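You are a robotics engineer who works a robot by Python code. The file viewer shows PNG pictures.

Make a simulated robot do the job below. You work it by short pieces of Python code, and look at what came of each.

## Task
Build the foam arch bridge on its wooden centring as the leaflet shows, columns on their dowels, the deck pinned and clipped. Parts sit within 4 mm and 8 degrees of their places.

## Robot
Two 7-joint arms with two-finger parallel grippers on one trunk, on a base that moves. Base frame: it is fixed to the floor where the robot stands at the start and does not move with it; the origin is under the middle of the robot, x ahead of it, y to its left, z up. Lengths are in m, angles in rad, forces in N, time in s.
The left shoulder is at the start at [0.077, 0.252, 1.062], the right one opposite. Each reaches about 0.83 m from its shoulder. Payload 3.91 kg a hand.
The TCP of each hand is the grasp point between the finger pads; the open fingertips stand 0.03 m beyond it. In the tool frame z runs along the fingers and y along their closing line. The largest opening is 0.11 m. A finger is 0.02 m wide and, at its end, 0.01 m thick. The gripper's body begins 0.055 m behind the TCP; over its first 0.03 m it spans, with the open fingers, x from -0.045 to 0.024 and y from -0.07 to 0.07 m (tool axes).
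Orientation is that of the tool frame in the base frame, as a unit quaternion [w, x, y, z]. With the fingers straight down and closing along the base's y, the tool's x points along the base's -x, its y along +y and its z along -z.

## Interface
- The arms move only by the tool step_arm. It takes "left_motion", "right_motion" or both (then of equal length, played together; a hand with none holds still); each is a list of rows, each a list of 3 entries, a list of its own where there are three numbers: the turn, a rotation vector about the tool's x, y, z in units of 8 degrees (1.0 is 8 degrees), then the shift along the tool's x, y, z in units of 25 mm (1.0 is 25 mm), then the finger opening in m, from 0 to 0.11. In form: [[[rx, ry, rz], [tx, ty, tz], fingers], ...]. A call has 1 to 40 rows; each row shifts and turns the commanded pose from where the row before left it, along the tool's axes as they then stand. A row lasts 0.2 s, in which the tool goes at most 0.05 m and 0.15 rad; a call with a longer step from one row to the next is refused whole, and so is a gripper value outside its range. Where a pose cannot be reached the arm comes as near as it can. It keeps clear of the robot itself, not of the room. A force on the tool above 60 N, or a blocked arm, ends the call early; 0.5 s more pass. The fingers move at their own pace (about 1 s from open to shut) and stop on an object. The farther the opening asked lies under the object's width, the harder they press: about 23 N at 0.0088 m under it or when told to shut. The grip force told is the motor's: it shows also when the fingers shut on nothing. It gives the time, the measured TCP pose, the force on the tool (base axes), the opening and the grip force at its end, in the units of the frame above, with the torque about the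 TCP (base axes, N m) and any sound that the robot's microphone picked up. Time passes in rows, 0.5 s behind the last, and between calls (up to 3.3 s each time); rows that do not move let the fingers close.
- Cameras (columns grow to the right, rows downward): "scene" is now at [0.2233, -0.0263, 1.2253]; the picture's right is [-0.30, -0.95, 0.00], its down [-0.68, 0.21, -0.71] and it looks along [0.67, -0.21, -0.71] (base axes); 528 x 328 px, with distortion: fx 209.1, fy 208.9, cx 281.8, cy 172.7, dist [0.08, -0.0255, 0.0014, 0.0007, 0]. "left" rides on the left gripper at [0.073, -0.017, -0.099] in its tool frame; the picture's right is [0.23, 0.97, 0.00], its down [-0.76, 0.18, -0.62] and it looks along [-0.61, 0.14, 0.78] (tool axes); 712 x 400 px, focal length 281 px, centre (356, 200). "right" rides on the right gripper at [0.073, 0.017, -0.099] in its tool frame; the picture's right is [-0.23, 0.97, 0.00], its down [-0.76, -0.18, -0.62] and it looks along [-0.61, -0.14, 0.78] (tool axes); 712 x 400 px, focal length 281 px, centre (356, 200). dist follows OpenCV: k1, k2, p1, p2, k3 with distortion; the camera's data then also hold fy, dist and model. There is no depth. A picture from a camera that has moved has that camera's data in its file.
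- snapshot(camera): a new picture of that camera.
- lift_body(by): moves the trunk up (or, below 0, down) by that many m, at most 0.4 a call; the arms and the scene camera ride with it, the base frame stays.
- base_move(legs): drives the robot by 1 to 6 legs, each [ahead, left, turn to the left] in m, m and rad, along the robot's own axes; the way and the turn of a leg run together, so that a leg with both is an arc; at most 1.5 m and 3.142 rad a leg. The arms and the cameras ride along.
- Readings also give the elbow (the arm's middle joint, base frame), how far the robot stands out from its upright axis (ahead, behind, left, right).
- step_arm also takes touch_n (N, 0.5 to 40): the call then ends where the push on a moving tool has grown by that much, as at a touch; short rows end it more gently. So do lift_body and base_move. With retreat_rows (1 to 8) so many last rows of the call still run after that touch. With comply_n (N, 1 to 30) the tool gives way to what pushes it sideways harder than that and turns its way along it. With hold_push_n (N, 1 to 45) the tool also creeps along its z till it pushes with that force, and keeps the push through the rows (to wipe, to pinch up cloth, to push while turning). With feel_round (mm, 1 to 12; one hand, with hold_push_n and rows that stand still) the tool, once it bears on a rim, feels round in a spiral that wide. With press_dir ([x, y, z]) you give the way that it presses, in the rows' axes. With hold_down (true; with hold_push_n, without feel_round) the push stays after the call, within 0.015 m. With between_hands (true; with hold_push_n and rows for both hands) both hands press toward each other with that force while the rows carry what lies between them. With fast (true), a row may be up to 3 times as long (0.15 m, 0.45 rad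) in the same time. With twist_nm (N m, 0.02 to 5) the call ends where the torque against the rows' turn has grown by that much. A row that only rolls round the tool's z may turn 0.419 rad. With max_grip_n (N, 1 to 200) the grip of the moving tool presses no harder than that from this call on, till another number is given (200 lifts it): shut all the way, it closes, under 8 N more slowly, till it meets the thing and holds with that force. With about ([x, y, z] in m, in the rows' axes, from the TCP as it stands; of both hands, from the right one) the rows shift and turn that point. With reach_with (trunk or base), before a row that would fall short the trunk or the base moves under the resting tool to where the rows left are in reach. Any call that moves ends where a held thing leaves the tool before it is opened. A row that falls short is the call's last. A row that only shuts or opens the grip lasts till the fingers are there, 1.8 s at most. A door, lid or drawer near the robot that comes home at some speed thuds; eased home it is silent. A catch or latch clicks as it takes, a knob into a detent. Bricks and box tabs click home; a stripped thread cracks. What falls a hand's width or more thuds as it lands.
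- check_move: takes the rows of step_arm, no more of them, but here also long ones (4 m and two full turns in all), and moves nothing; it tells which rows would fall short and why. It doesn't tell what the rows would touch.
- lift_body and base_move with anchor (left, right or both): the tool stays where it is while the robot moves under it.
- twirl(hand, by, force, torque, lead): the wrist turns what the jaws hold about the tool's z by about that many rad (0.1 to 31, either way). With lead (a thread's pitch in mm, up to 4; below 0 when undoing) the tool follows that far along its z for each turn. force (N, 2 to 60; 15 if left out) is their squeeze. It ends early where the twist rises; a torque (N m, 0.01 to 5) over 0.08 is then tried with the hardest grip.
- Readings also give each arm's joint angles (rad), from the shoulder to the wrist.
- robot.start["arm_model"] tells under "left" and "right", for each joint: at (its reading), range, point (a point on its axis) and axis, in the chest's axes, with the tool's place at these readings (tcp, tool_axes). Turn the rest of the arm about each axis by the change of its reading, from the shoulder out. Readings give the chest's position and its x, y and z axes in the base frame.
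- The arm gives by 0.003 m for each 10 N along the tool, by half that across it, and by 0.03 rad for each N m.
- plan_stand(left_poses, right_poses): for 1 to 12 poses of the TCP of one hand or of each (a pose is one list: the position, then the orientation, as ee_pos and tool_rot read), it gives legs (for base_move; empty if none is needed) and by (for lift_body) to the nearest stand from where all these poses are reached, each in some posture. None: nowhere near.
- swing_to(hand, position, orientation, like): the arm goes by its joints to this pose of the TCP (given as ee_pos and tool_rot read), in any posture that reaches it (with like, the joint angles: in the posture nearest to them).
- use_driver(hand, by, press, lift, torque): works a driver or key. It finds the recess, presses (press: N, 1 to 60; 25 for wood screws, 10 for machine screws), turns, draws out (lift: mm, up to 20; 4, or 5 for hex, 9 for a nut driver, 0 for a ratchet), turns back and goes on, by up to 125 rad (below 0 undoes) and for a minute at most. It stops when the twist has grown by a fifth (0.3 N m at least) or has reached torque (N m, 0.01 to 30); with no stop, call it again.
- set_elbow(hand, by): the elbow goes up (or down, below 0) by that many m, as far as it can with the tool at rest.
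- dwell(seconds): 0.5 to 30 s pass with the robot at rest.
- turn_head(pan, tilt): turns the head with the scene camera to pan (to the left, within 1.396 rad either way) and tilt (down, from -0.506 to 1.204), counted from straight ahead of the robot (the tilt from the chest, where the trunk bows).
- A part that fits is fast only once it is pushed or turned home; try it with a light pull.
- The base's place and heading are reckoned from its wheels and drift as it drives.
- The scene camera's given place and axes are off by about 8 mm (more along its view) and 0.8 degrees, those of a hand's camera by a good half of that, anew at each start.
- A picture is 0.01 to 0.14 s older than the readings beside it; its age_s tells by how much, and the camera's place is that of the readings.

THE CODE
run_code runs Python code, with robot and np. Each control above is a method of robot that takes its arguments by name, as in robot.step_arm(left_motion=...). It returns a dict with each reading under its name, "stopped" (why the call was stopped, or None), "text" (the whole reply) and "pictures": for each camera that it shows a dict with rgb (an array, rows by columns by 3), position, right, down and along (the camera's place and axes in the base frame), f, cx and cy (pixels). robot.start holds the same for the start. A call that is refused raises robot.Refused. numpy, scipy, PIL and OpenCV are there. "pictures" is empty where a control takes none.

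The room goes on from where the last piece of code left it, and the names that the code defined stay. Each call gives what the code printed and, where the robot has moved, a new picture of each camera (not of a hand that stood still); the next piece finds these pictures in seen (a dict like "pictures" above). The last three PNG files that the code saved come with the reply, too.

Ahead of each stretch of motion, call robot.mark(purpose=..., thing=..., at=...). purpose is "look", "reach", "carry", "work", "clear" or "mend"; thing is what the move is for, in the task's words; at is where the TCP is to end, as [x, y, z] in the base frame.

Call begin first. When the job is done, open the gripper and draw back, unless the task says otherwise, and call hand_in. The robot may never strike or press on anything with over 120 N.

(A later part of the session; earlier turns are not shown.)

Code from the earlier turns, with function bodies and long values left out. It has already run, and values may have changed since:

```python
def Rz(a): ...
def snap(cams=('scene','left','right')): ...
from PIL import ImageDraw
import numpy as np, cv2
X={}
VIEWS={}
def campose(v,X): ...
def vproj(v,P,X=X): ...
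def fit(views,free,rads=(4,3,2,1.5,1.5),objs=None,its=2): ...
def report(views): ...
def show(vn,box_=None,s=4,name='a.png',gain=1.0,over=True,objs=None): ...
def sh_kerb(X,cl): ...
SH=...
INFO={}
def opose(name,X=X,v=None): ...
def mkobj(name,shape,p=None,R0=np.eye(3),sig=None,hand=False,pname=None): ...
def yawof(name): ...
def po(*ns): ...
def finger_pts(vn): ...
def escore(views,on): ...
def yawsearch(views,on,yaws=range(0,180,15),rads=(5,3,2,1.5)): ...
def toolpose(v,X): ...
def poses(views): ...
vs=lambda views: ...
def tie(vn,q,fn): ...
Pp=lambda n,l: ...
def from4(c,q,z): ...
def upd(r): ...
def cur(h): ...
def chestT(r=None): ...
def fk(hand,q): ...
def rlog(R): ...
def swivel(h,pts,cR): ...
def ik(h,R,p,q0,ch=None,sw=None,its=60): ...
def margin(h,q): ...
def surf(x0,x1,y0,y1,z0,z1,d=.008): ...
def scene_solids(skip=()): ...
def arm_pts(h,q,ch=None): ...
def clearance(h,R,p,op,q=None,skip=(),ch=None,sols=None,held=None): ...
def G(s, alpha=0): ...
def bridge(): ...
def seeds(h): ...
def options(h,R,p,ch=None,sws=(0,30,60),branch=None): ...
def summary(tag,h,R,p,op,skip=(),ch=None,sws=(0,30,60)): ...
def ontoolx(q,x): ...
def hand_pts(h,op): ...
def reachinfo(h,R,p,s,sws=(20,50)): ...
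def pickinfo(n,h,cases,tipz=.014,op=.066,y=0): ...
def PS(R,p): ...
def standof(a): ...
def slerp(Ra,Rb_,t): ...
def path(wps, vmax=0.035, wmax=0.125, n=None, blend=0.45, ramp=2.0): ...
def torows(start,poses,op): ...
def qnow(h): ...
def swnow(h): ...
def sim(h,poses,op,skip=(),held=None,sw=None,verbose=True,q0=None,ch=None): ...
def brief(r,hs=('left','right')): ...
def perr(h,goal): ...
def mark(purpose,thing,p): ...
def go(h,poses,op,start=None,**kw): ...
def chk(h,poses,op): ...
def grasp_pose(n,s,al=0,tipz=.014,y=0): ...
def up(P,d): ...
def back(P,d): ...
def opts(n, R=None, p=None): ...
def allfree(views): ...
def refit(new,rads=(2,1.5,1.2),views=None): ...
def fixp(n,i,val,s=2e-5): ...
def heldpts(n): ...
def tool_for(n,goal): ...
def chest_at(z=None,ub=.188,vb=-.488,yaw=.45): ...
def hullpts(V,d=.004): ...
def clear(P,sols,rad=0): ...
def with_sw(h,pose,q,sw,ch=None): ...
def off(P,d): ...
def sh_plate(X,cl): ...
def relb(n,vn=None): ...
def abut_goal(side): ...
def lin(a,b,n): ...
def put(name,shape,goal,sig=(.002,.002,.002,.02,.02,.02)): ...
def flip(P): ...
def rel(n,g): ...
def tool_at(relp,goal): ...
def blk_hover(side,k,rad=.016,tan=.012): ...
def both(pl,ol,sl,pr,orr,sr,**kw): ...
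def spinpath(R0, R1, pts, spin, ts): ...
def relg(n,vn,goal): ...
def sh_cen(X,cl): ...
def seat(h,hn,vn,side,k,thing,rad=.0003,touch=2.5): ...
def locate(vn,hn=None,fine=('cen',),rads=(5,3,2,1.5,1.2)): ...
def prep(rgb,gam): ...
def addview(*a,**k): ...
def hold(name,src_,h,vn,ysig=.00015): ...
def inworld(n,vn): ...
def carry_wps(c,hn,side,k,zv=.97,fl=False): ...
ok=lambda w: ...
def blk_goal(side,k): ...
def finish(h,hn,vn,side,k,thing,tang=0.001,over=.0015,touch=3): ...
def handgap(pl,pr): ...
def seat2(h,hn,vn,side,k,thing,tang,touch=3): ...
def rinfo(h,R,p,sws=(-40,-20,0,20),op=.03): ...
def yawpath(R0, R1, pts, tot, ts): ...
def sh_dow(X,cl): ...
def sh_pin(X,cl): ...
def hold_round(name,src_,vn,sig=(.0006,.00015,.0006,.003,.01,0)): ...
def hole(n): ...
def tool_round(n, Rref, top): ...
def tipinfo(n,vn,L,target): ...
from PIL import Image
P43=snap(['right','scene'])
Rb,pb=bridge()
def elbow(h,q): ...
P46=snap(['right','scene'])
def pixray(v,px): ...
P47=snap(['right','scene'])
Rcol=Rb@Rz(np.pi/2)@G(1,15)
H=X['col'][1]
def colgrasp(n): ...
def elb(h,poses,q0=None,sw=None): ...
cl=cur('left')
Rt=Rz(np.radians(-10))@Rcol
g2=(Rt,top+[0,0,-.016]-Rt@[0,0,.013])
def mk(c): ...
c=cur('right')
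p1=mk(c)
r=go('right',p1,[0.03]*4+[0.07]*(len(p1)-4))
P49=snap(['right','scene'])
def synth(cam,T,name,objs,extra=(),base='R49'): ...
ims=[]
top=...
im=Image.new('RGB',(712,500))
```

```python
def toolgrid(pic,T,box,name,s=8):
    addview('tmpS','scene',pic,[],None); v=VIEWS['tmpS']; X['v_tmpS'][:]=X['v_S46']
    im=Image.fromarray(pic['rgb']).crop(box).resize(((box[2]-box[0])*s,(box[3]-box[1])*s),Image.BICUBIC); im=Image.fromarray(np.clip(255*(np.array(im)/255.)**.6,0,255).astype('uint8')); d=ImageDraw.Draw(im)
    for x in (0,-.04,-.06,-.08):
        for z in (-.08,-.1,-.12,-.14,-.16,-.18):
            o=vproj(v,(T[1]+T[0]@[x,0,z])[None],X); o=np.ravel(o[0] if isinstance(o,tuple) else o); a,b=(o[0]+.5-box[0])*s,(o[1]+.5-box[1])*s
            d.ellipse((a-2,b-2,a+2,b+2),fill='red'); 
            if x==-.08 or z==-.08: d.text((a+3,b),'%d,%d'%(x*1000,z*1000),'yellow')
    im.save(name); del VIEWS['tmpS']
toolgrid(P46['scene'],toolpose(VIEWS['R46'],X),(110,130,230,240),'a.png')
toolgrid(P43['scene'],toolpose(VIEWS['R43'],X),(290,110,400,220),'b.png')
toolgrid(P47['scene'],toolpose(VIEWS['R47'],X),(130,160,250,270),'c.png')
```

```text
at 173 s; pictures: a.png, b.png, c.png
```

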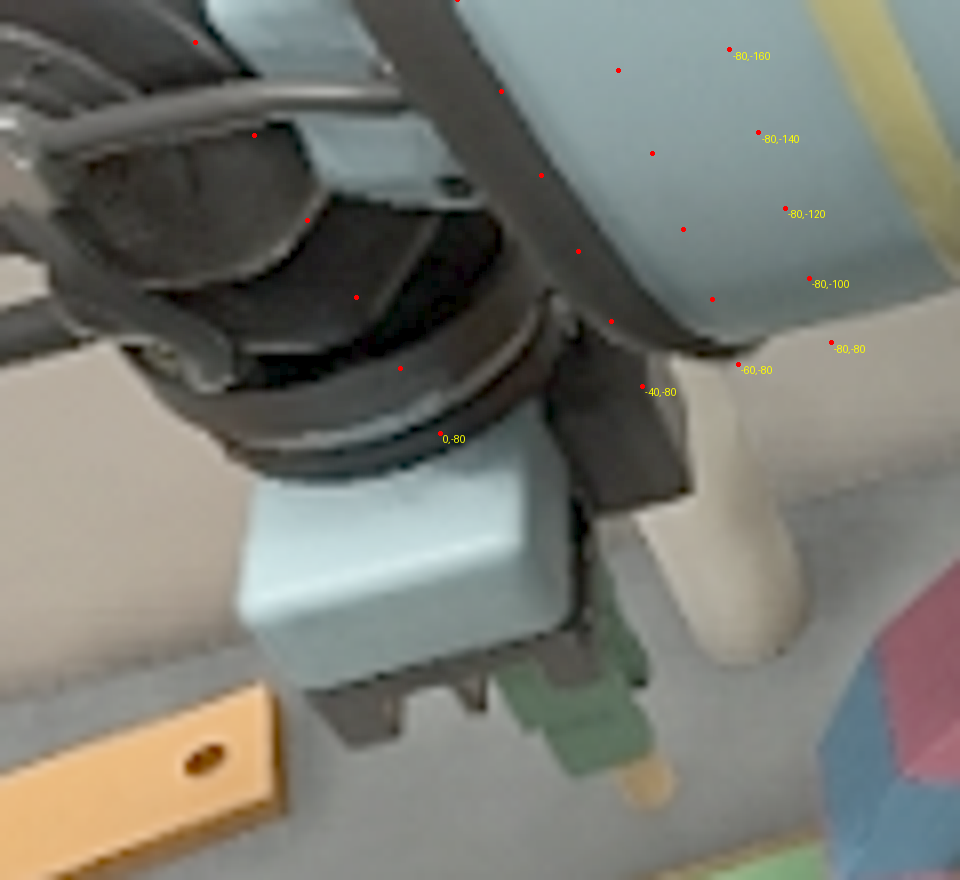

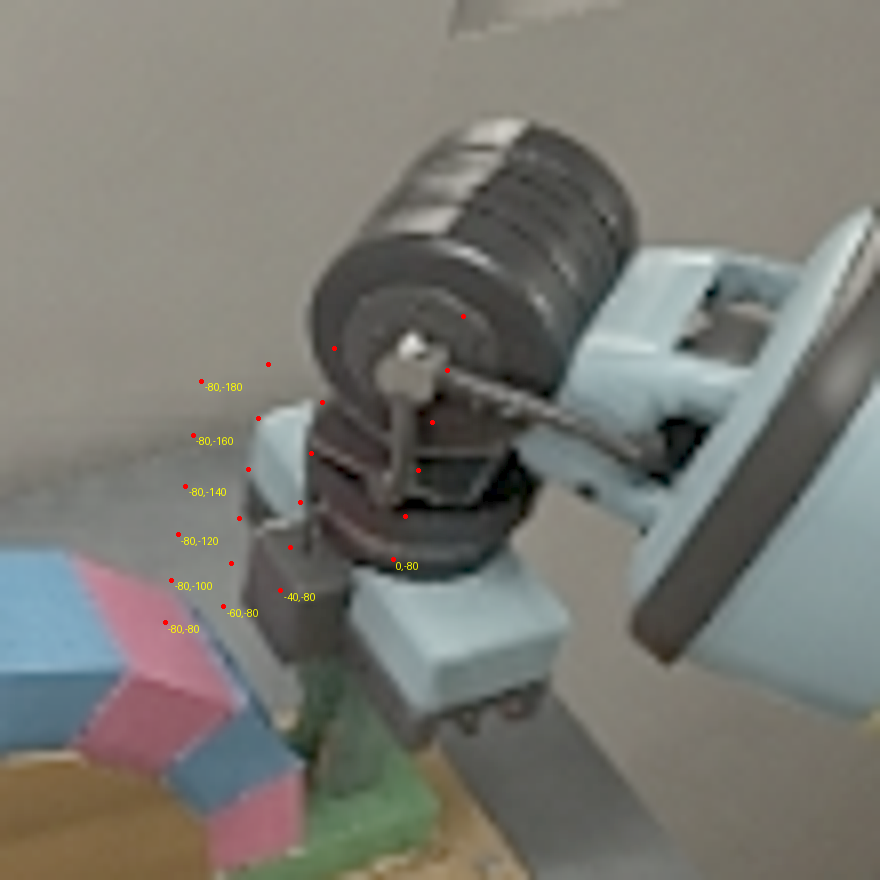

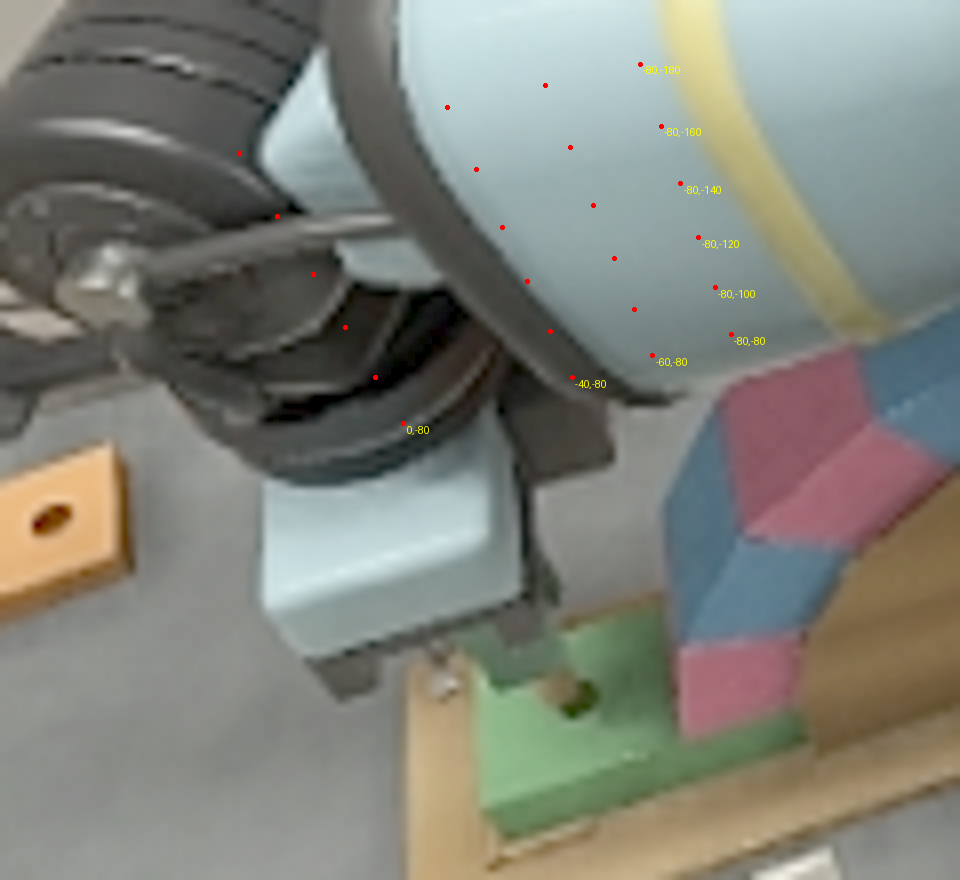

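```python
def colg(n,al,yaw=0):
    Rt=Rz(np.radians(yaw))@Rb@Rz(np.pi/2)@G(1,al); top=opose(n)[1]+[0,0,H]; return Rt,top+[0,0,-.016]-Rt@[0,0,.013]
fit(['R49','R46'],['v_R49','p_col2'],rads=(2,1.5,1.2)); report(['R49','R46']); print(opose('col2')[1])
g2=colg('col2',5,-10); c=toolpose(VIEWS['R49'],X)
p=path([c,back(g2,.022),g2],vmax=.02,wmax=.08); sim('right',p,0.07)
mark('reach','column',g2[1])
r=go('right',p+[g2],[0.07]*(len(p)-1)+[0.06,0.0],start=c,max_grip_n=12); brief(r,('right',)); perr('right',g2)
P50=snap(['right','scene'])
addview('R50','right',P50['right'],['col1','keyb','L3b','L2b','plate'],r['right_opening'])
fit(['R50'],['v_R50'],rads=(5,3,2,1.5,1.2)); report(['R50'])
show('R50',(0,0,712,300),2,'a.png',1.1,VIEWS['R50']['objs']+['col2'])
```

```text
R49 col2:221/0.19 col1:218/0.20 keyb:109/0.14 L3b:59/0.25 dv [-1.7 -0.3 -1.3 -1.3 -1.7  0. ]
R46 plate:60/0.14 abL:145/0.18 L0b:47/0.42 col1:243/0.20 col2:81/0.40 L1b:10/0.78 hD1:68/0.47 dv [-1.7 -1.3 -0.7  4.1 -0.7 -1.4]
[ 0.765  -0.5898  0.7992]
right 6 rows sw None fing 12 col2@0 body 36 keyb@2 cam 37 keyb@5 arm 58 R3b@5 | ikerr 0.0002 end q [ 1.95 -0.08 -1.76  0.96 -1.53  1.38 -2.14] swivel 10 minmargin j2 0.32
right t=175.3 p [ 0.7647 -0.5909  0.9622] open 0.0435 grip 7.8 F [ 0.5 -0.2  0.9] q [1.948, -0.087, -1.751, 0.948, -1.524, 1.389, -2.157] sw 9 armclr (0.0608, 'wall')
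stopped: None | chest [ 0.22  -0.521  1.2  ] | ["right joints allow a turn about the tool's z of: [5.236, -0.698]"]
right err mm [ 0.8 -1.3  1.7] deg [-0.08  0.2   0.18]
R50 col1:256/0.20 keyb:117/0.81 L3b:46/0.36 plate:56/0.33 dv [-0.1 -0.9 -1.  -2.3 -0.1  0.4]
at 175 s; pictures: scene, right, a.png
```

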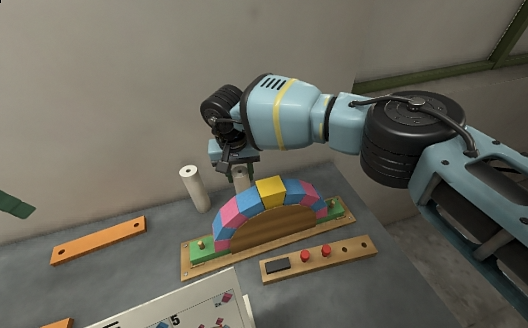

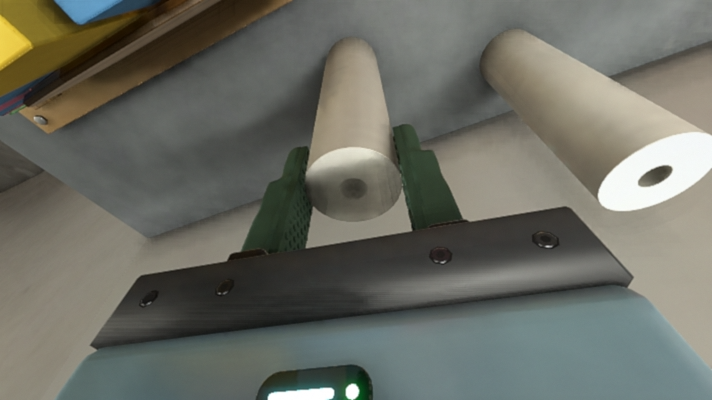

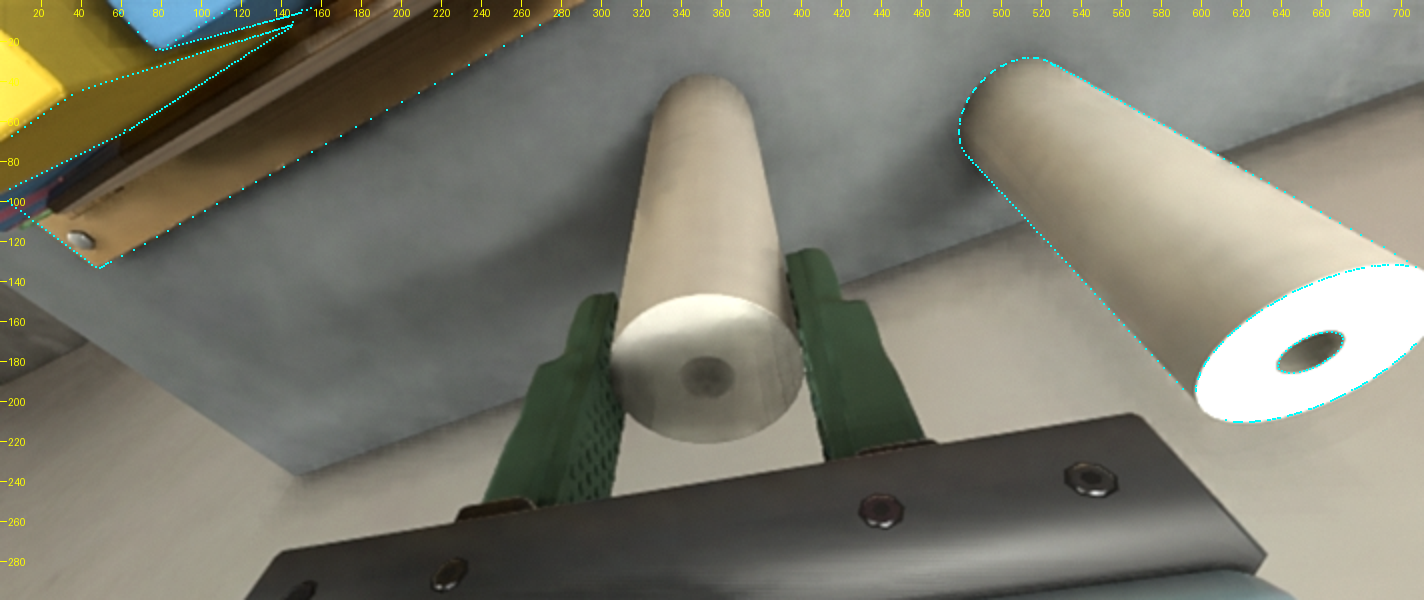

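```python
hold_round('hC2','col2','R50',sig=(.001,.0006,.0008,.005,.01,0)); print(X['p_hC2'])
VIEWS['R50']['objs'].append('hC2')
fit(['R50'],['v_R50','p_hC2'],rads=(2,1.5,1.2),objs=['hC2','col1','plate','L3b']); report(['R50']); print(X['p_hC2']); print(opose('hC2',X,VIEWS['R50']))
show('R50',(260,0,460,240),5,'a.png',1.1,VIEWS['R50']['objs'])
Rc5=Rb@Rz(np.pi/2)@G(1,5)
c=cur('right'); dR=opose('dowR')[1]; tR=tool_round('hC2',Rc5,np.r_[dR[:2],hole('abR')[2]])
wps=[c,up(c,.07),(slerp(c[0],tR[0],.7),np.array([.755,-.79,tR[1][2]+.06])),up(tR,.06),up(tR,.034)]
pr=path(wps,vmax=.032)
w,q3=sim('right',pr[1:],0.044,held=heldpts('hC2'))
cl=cur('left'); ql,e=with_sw('left',cl,qnow('left'),-2); print(elbow('left',ql)[3],elbow('left',qnow('left'))[3])
g1=colg('col1',12)
pl=path([cl,(slerp(cl[0],g1[0],.6),np.array([.76,-.37,1.07])),back(g1,.075),back(g1,.045)],wmax=.14,n=len(pr))
w,qa=sim('left',pl,0.07,q0=ql); w,qa=sim('left',lin(pl[-1],g1,3),0.07,q0=qa,skip=('col1',))
print(len(pl),len(pr),handgap(pl,pr))
```

```text
[0.013  0.     0.1628 0.     0.     0.    ]
R50 col1:256/0.20 keyb:117/0.82 L3b:46/0.24 plate:56/0.21 hC2:238/0.14 dv [-0.1 -1.  -1.1 -2.5 -1.1 -0.3]
[ 0.0127  0.0001  0.1625  0.0001 -0.0011  0.    ]
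(array([[ 0.1681, -0.9858, -0.0017],
       [ 0.9858,  0.1681,  0.0027],
       [-0.0024, -0.0021,  1.    ]]), array([ 0.7654, -0.5902,  0.7995]))
right 13 rows sw None fing 54 R3b@12 body 46 keyb@0 cam 68 L2b@0 held 5 R0b@9 arm 61 wall@0 | ikerr 0.0001 end q [ 2.11  0.72 -1.71  1.74 -1.5   1.47 -2.36] swivel 6 minmargin j2 0.32
[0.4599 0.0078 1.2327] [0.4682 0.0056 1.196 ]
left 14 rows sw None fing 13 col1@13 body 37 wall@13 cam 87 L1b@13 arm 49 wall@13 | ikerr 0.0001 end q [ 2.12  0.55 -1.85  1.53  1.54 -1.32  1.21] swivel 13 minmargin j6 0.44
left 3 rows sw None fing 44 wall@2 body 27 wall@2 cam 61 L1b@2 arm 39 wall@2 | ikerr 0.0000 end q [ 2.04  0.53 -1.88  1.48  1.49 -1.24  1.2 ] swivel 14 minmargin j3 0.68
14 14 0.19674458169287026
at 175 s; pictures: a.png
```

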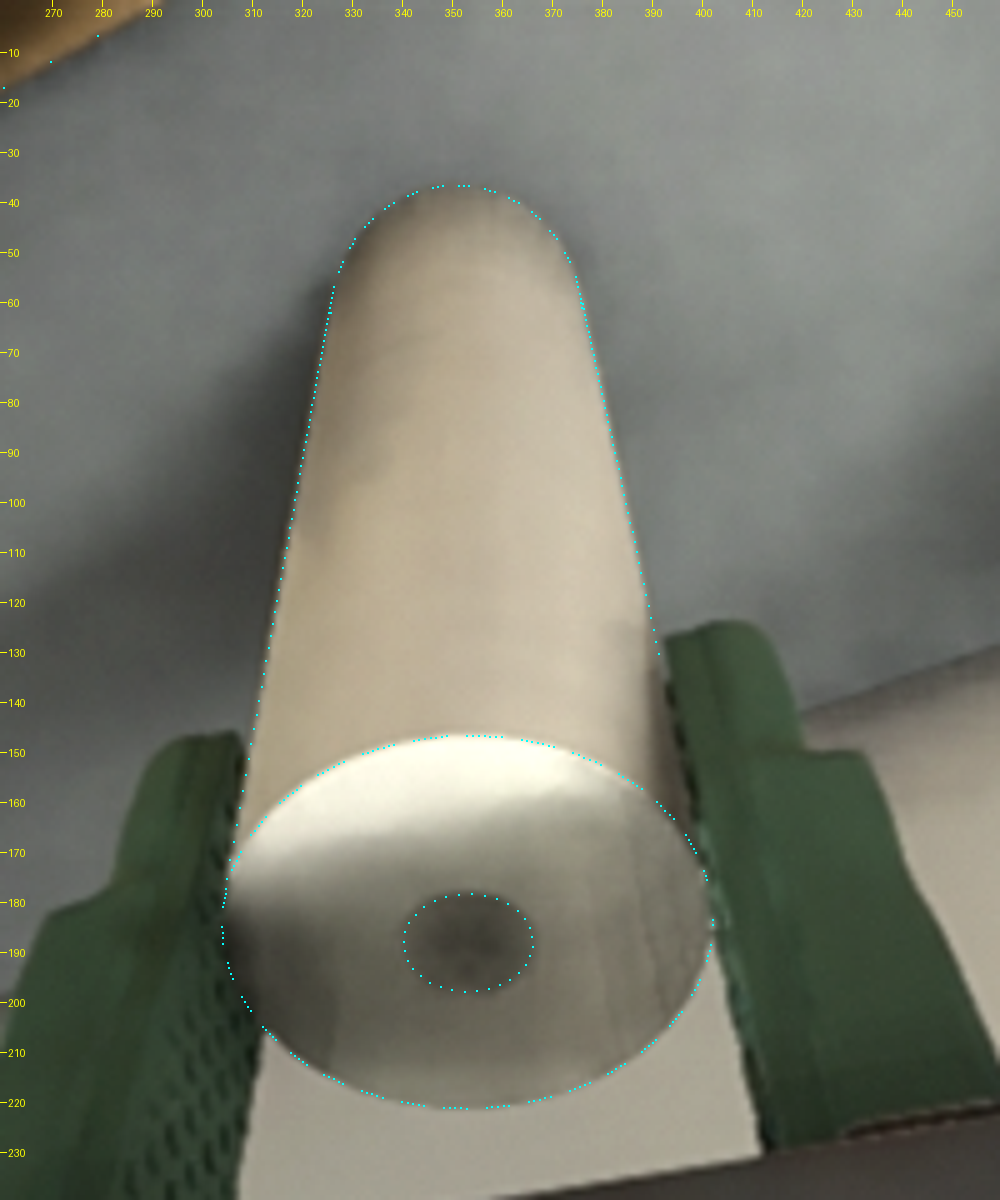

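```python
wps=[c,up(c,.07),(slerp(c[0],tR[0],.7),np.array([.755,-.83,tR[1][2]+.06])),off(tR,[0,-.012,.06]),off(tR,[0,-.002,.036])]
pr=path(wps,vmax=.032)
w,q3=sim('right',pr[1:],0.044,held=heldpts('hC2'))
assert w['held'][0]>.008
mark('reach','column',g1[1])
r=upd(robot.set_elbow(hand='left',by=0.045)); brief(r,('left',))
cl=cur('left'); pl=path([cl,(slerp(cl[0],g1[0],.6),np.array([.76,-.37,1.07])),back(g1,.075),back(g1,.045)],wmax=.14,n=len(pr))
w,qa=sim('left',pl,0.07); assert ok(w)
mark('carry','column onto the right dowel',tR[1])
r=both(pl,0.07,cl,pr,0,cur('right')); brief(r); perr('right',pr[-1]); perr('left',pl[-1])
P51=snap(['left','right','scene'])
addview('R51','right',P51['right'],['plate','abR','R0b','R1b','R2b','hC2'],r['right_opening'])
fit(['R51'],['v_R51'],rads=(5,3,2,1.5,1.2),objs=['plate','abR','R0b','R1b','R2b']); fit(['R51'],['v_R51','p_hC2'],rads=(1.5,1.2)); report(['R51']); print(X['p_hC2'])
tipinfo('hC2','R51',0,opose('dowR')[1])
show('R51',(240,0,560,240),4,'a.png',1.1,VIEWS['R51']['objs'])
addview('L51','left',P51['left'],['col1'],r['left_opening'])
show('L51',(0,0,712,300),2,'b.png',1.1,['col1','plate','L2b','L3b','abL','plank2'])
```

```text
right 14 rows sw None fing 57 R3b@13 body 46 keyb@0 cam 68 L2b@0 held 14 R0b@13 arm 61 wall@0 | ikerr 0.0001 end q [ 2.11  0.72 -1.71  1.74 -1.5   1.47 -2.36] swivel 6 minmargin j2 0.32
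left t=176.8 p [ 0.7014 -0.2213  1.0953] open 0.0655 grip 0.0 F [ 0.2 -0.2 -0.9] q [2.443, 1.33, -1.869, 2.012, 1.669, -1.557, 0.257] sw -1 armclr (0.1149, 'leaf')
stopped: None | chest [ 0.22  -0.521  1.2  ] | []
left 15 rows sw None fing 13 col1@14 body 37 wall@14 cam 87 L1b@14 arm 49 wall@14 | ikerr 0.0001 end q [ 2.16  0.54 -1.92  1.53  1.58 -1.28  1.21] swivel 17 minmargin j6 0.46
left t=180.5 p [ 0.7991 -0.4634  1.0017] open 0.0696 grip 0.1 F [ 0.2 -0.4  0.8] q [2.135, 0.541, -1.894, 1.527, 1.559, -1.293, 1.211] sw 15 armclr (0.0493, 'wall')
right t=180.5 p [ 0.6542 -0.8266  1.0407] open 0.0435 grip 11.6 F [ 0.   0.2 -1. ] q [2.114, 0.719, -1.716, 1.726, -1.494, 1.47, -2.367] sw 6 armclr (0.14, 'R1b')
stopped: None | chest [ 0.219 -0.52   1.199] | ["left joints allow a turn about the tool's z of: [4.189, -1.745]", "right joints allow a turn about the tool's z of: [5.411, -0.524]"]
right err mm [0.7 1.2 1.8] deg [ 0.04 -0.    0.18]
left err mm [-1.2  1.2 -2.6] deg [0.35 0.22 0.26]
R51 plate:47/0.11 abR:92/0.20 R0b:42/0.30 R1b:131/0.56 R2b:226/0.23 hC2:237/0.18 dv [-1.3 -1.7 -0.  -0.7  2.  -0.7]
[ 0.013   0.0002  0.1626 -0.0001  0.0026  0.    ]
tip-target mm [ 0.5 -0.7 13.2] tilt deg [ 0.22 -0.1 ]
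at 180 s; pictures: scene, right, left, a.png, b.png
```

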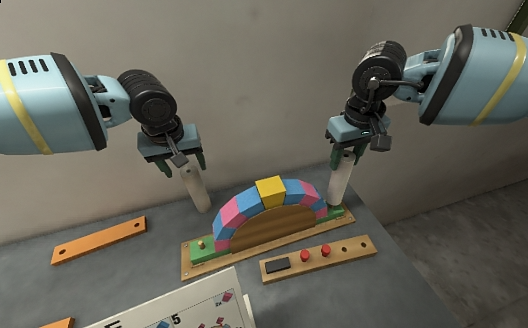

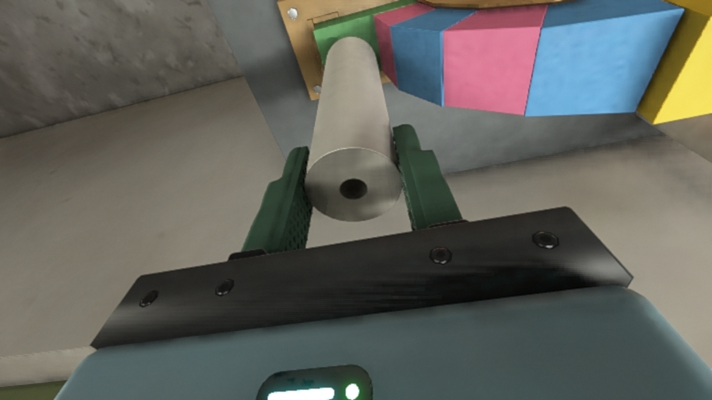

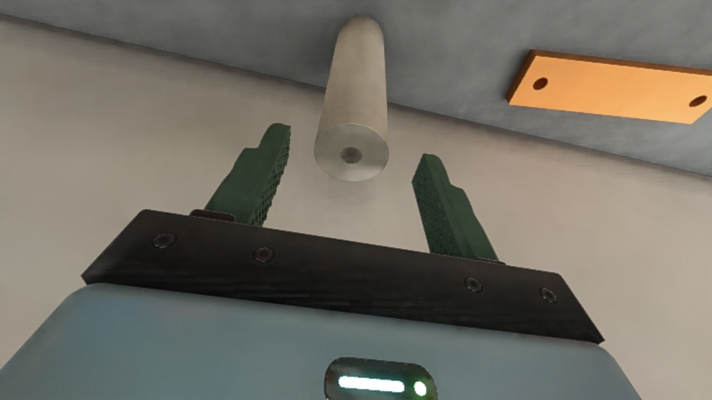

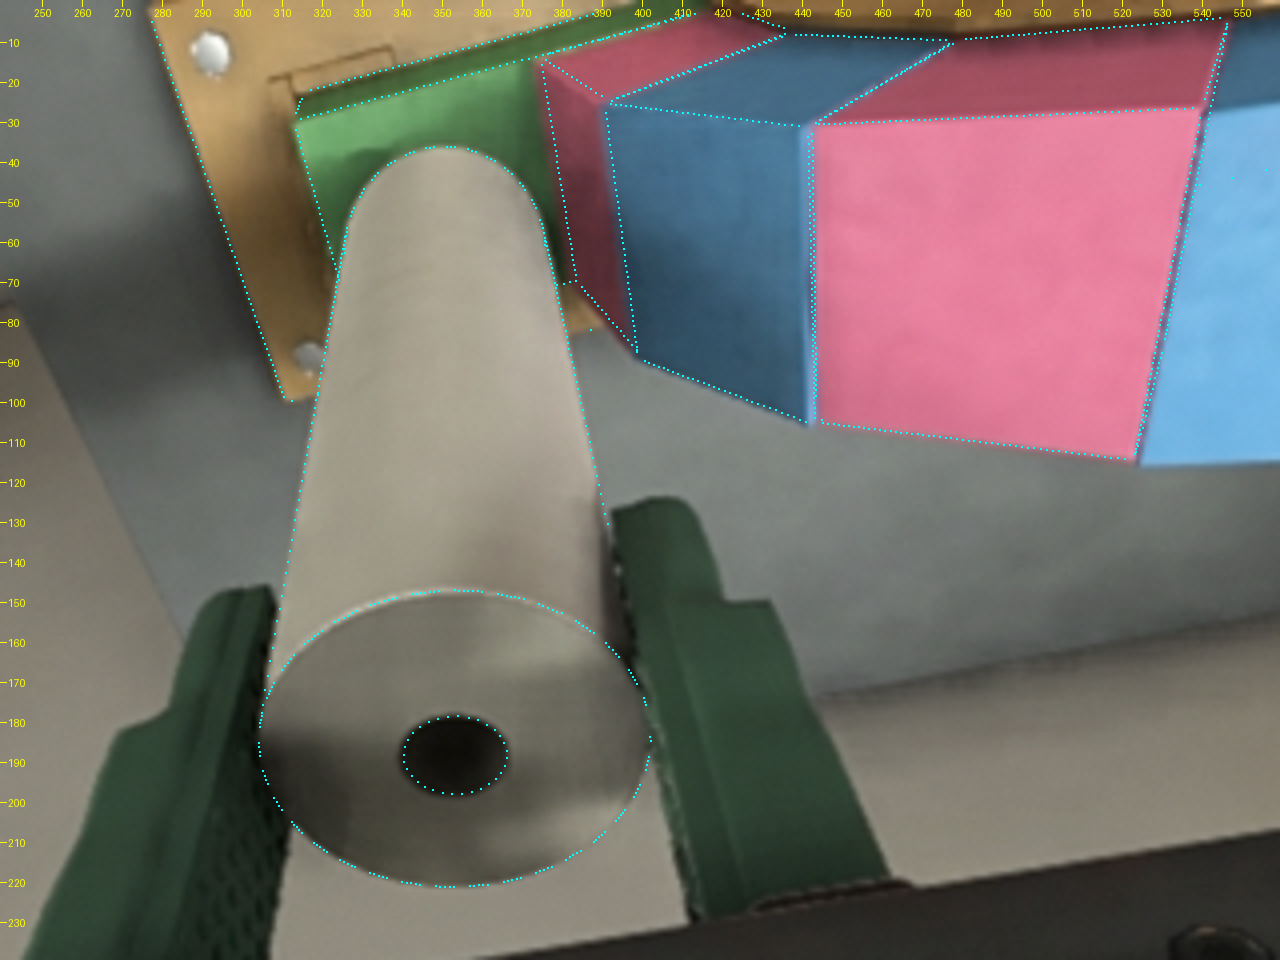

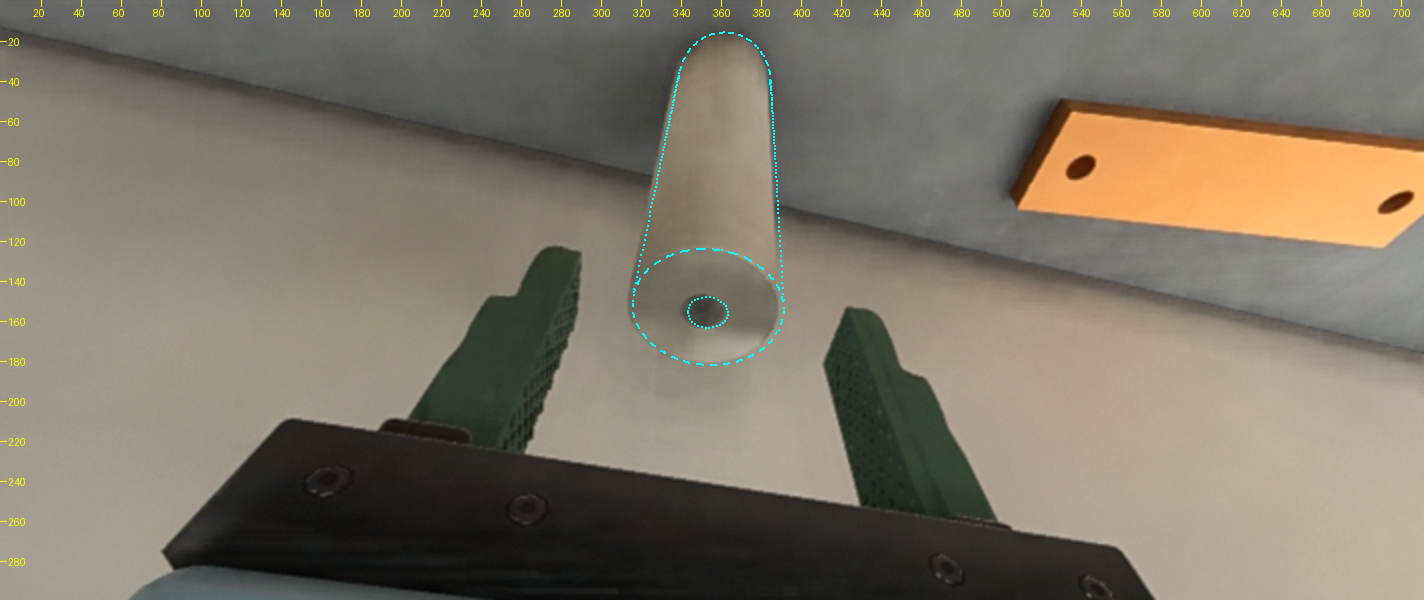

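```python
X['v_R51'][:]=0
fit(['R51'],['v_R51'],rads=(3,2,1.5,1.2),objs=['plate','abR']); report(['R51']); tipinfo('hC2','R51',0,opose('dowR')[1]); print(hole('abR'))
a0=X['p_abR'].copy()
fit(['R51','R43'],['v_R51','p_abR'],rads=(1.5,1.2),objs=['plate','abR']); report(['R51']); print(X['p_abR']-a0); tipinfo('hC2','R51',0,hole('abR'))
show('R51',(265,0,425,110),9,'a.png',1.3,['plate','abR','hC2','R0b','R1b'])
Rh,ph=opose('hC2',X,VIEWS['R51']); put('tmpC','col',(Rh,ph),sig=(.003,.003,.003,.01,.01,0)); INFO['tmpC']['gone']=True
addview('S51','scene',P51['scene'],['plate','rack','keyb','abL','abR','L0b','L1b','L2b','L3b','R2b','R3b','R1b','R0b','plank2','tmpC'],None)
fit(['S51'],['v_S51'],rads=(3,2,1.5,1.2),objs=['plate','rack','keyb','abL','L2b','L3b','R2b','R3b','plank2']); report(['S51'])
INFO['tmpC']['gone']=False
show('S51',(300,150,380,240),12,'b.png',1.3,VIEWS['S51']['objs']+['dowR'])
INFO['tmpC']['gone']=True
```

```text
R51 plate:48/0.14 abR:92/0.20 R0b:42/0.36 R1b:131/0.55 R2b:226/0.41 hC2:237/0.18 dv [-1.3 -1.   0.2  1.7  1.9  0.8]
tip-target mm [ 0.5 -0.4 13.4] tilt deg [0.21 0.03]
[ 0.6542 -0.8261  0.84  ]
R51 plate:46/0.09 abR:92/0.15 R0b:42/0.34 R1b:131/0.47 R2b:226/0.39 hC2:237/0.18 dv [-1.3 -1.   0.1  1.7  1.9 -0.2]
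[-0.0001 -0.0002  0.0001  0.0002 -0.0002  0.0047]
tip-target mm [ 0.4  0.1 38.7] tilt deg [0.21 0.04]
S51 plate:158/0.13 rack:165/0.12 keyb:50/0.22 abL:61/0.18 L2b:45/0.16 L3b:55/0.21 R2b:30/0.16 R3b:34/0.17 plank2:157/0.11 dv [-0.5 -0.4 -0.6  1.3 -0.8 -0.8]
at 180 s; pictures: a.png, b.png
```

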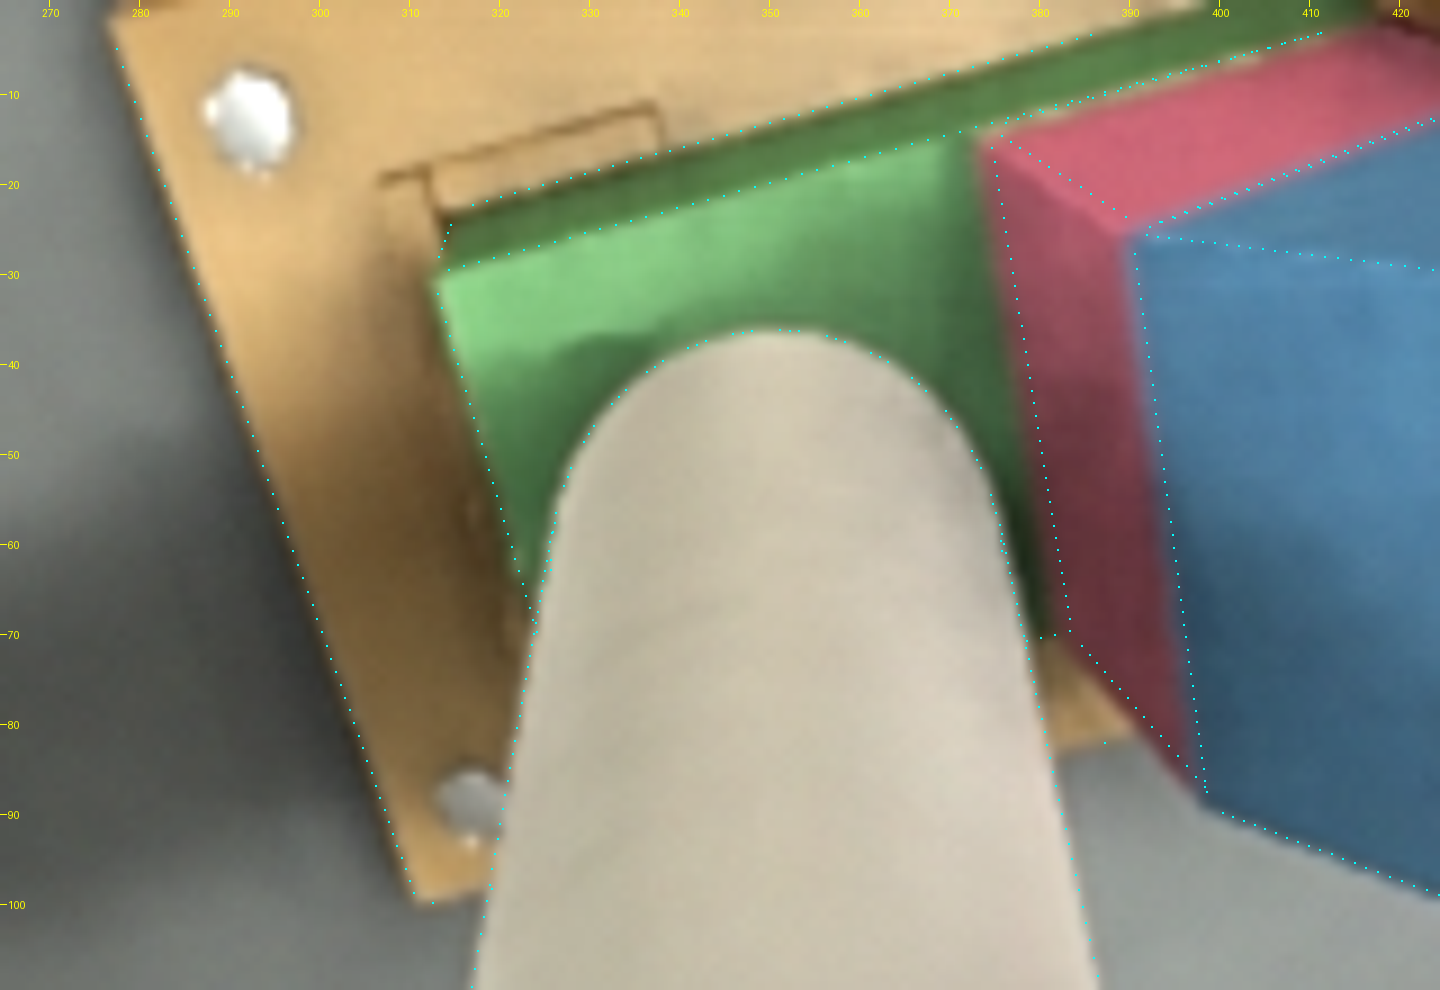

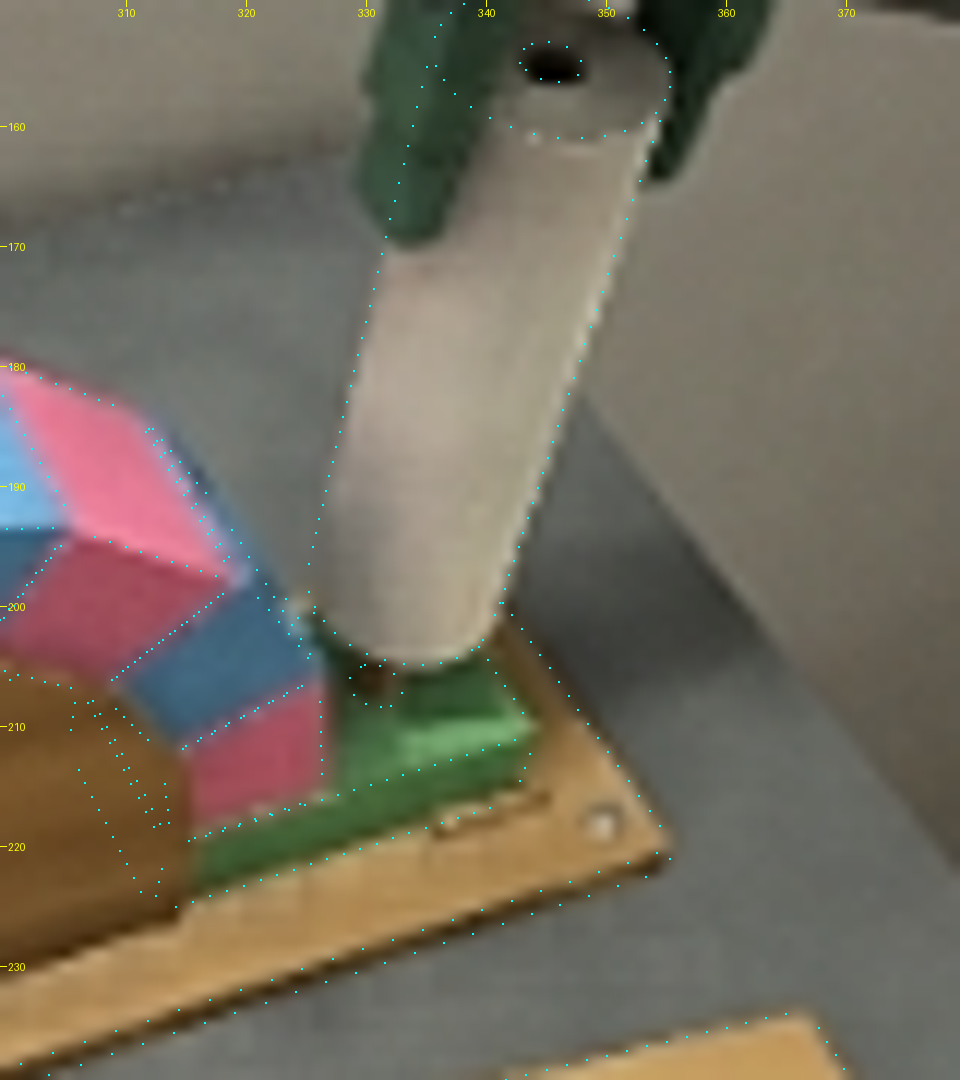

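```python
put('dowR','dow',(np.eye(3),np.r_[hole('abR')[:2],0.8654]),sig=(.001,.001,.001,.01,.01,0))
VIEWS['L51']['objs']=['col1','plank2']
fit(['L51'],['v_L51'],rads=(5,3,2,1.5,1.2)); report(['L51'])
sl=toolpose(VIEWS['L51'],X); sr=toolpose(VIEWS['R51'],X)
tR=tool_round('hC2',sr[0],np.r_[hole('abR')[:2],hole('abR')[2]]); g1=colg('col1',12)
pl=path([sl,g1],n=4)+[g1]; pr=path([sr,up(tR,.0254+.002)],n=4)
mark('carry','column onto the right dowel',tR[1])
r=both(pl,[0.07,0.07,0.07,0.06,0.0],sl,pr,0,sr); brief(r); perr('left',g1)
P52=snap(['left','right','scene'])
addview('R52','right',P52['right'],['plate','abR','R2b','hC2'],r['right_opening'],occ=['R0b','R1b'])
fit(['R52'],['v_R52'],rads=(4,3,2,1.5,1.2),objs=['plate','abR','R2b']); report(['R52']); tipinfo('hC2','R52',0,opose('dowR')[1])
show('R52',(265,0,425,130),8,'a.png',1.3,['plate','abR','hC2','R0b','R1b'])
```

```text
L51 col1:195/0.22 plank2:275/0.14 dv [-0.4  1.4  0.6 -1.5 -1.3  1.8]
left t=182.7 p [ 0.8127 -0.4664  0.9616] open 0.0436 grip 11.3 F [ 0.3 -0.5 -1. ] q [2.084, 0.515, -1.934, 1.47, 1.531, -1.21, 1.192] sw 17 armclr (0.0382, 'wall')
right t=182.7 p [ 0.653  -0.827   1.0286] open 0.0435 grip 11.0 F [ 0.6 -0.4 -0.7] q [2.117, 0.721, -1.738, 1.74, -1.501, 1.443, -2.358] sw 7 armclr (0.1334, 'R1b')
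stopped: None | chest [ 0.22  -0.521  1.197] | ["left joints allow a turn about the tool's z of: [4.189, -1.745]", "right joints allow a turn about the tool's z of: [5.585, -0.524]"]
left err mm [ 3.  -1.8  1.4] deg [-0.1  -0.09 -0.13]
R52 plate:53/0.11 abR:102/0.17 R2b:243/0.29 dv [ 0.4  0.6  0.1  0.6 -0.2  0.8]
tip-target mm [-0.3  0.  -1. ] tilt deg [ 0.28 -0.03]
at 183 s; pictures: scene, right, left, a.png
```

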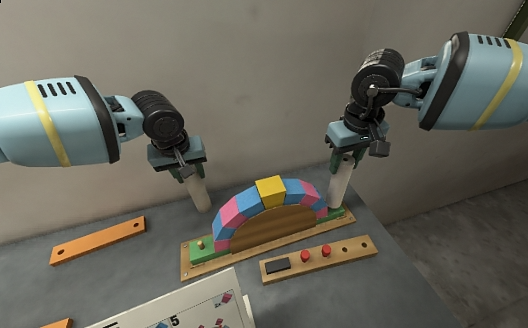

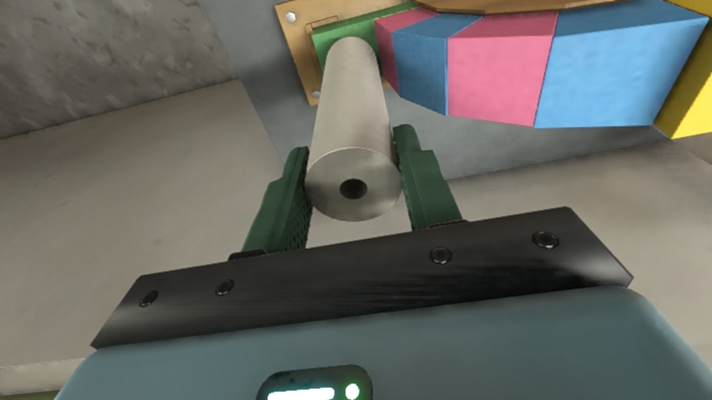

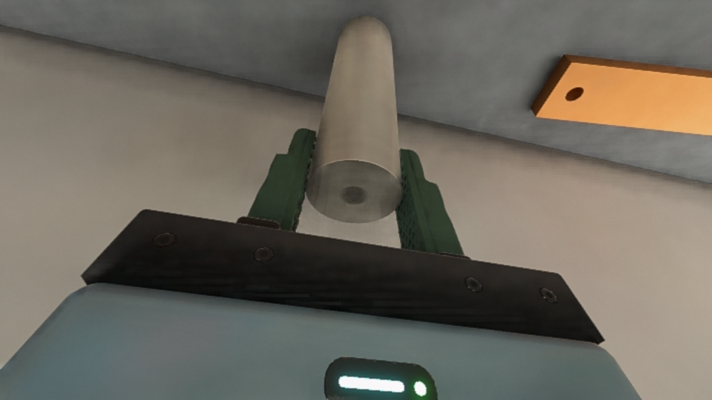

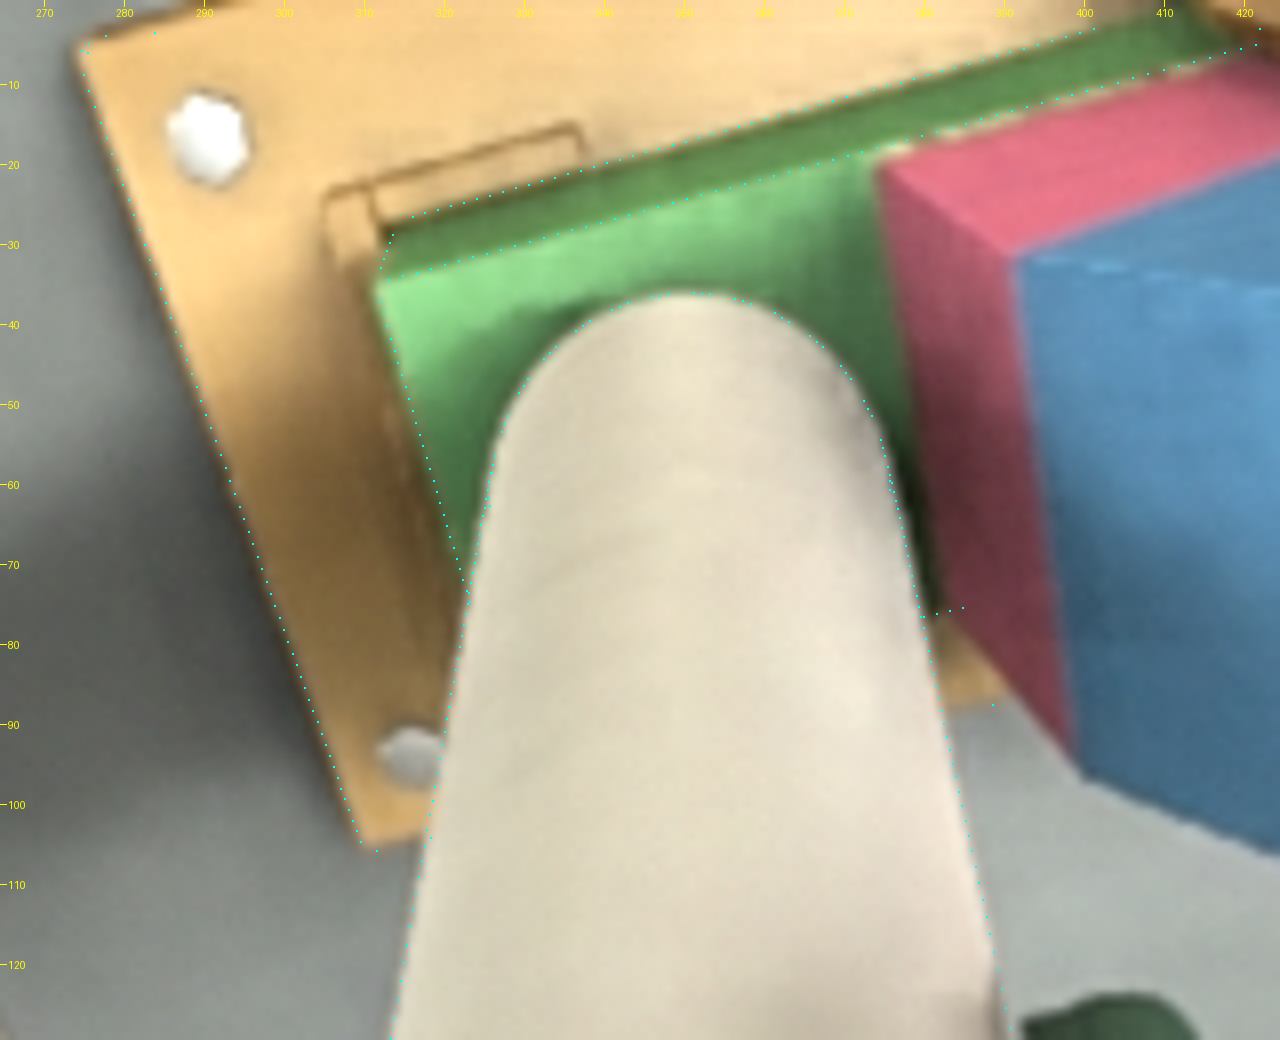

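```python
c=cur('right'); e=off(c,[0.0002,-0.0002,-0.0275])
mark('work','column onto the right dowel',off(c,[0,0,-.0244])[1])
r=go('right',lin(c,up(c,-.005),2)+lin(up(c,-.005),e,5),0,touch_n=7); brief(r,('right',)); print((cur('right')[1]-c[1])*1000)
P53=snap(['left','right','scene'])
addview('R53','right',P53['right'],['plate','abR','R2b','hC2'],r['right_opening'],occ=['R0b','R1b'])
fit(['R53'],['v_R53'],rads=(4,3,2,1.5,1.2),objs=['plate','abR','R2b']); report(['R53']); tipinfo('hC2','R53',0,hole('abR'))
show('R53',(265,0,465,240),5,'a.png',1.3,['plate','abR','hC2','R0b','R1b'])
```

```text
right t=184.9 p [ 0.6543 -0.8265  1.0051] open 0.0435 grip 11.4 F [ 0.4 -0.4  0. ] q [2.079, 0.721, -1.751, 1.74, -1.539, 1.41, -2.351] sw 7 armclr (0.1231, 'R1b')
stopped: stopped in row 7 (right hand): the force on the tool changed by as much as was asked; the commanded pose now lies on the row's line, as far along as the tool got | chest [ 0.22  -0.521  1.197] | ["right joints allow a turn about the tool's z of: [5.236, -0.524]", "stopped in row 7 (right hand): the force on the tool changed by as much as was asked; the commanded pose now lies on the row's line, as far along as the tool got"]
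[  1.3012   0.4867 -23.5   ]
R53 plate:56/0.09 abR:116/0.13 R2b:225/0.15 dv [-0.8 -0.6  1.   0.2  2.8 -1.1]
tip-target mm [0.6 0.2 2.8] tilt deg [0.14 0.05]
at 185 s; pictures: scene, right, a.png
```

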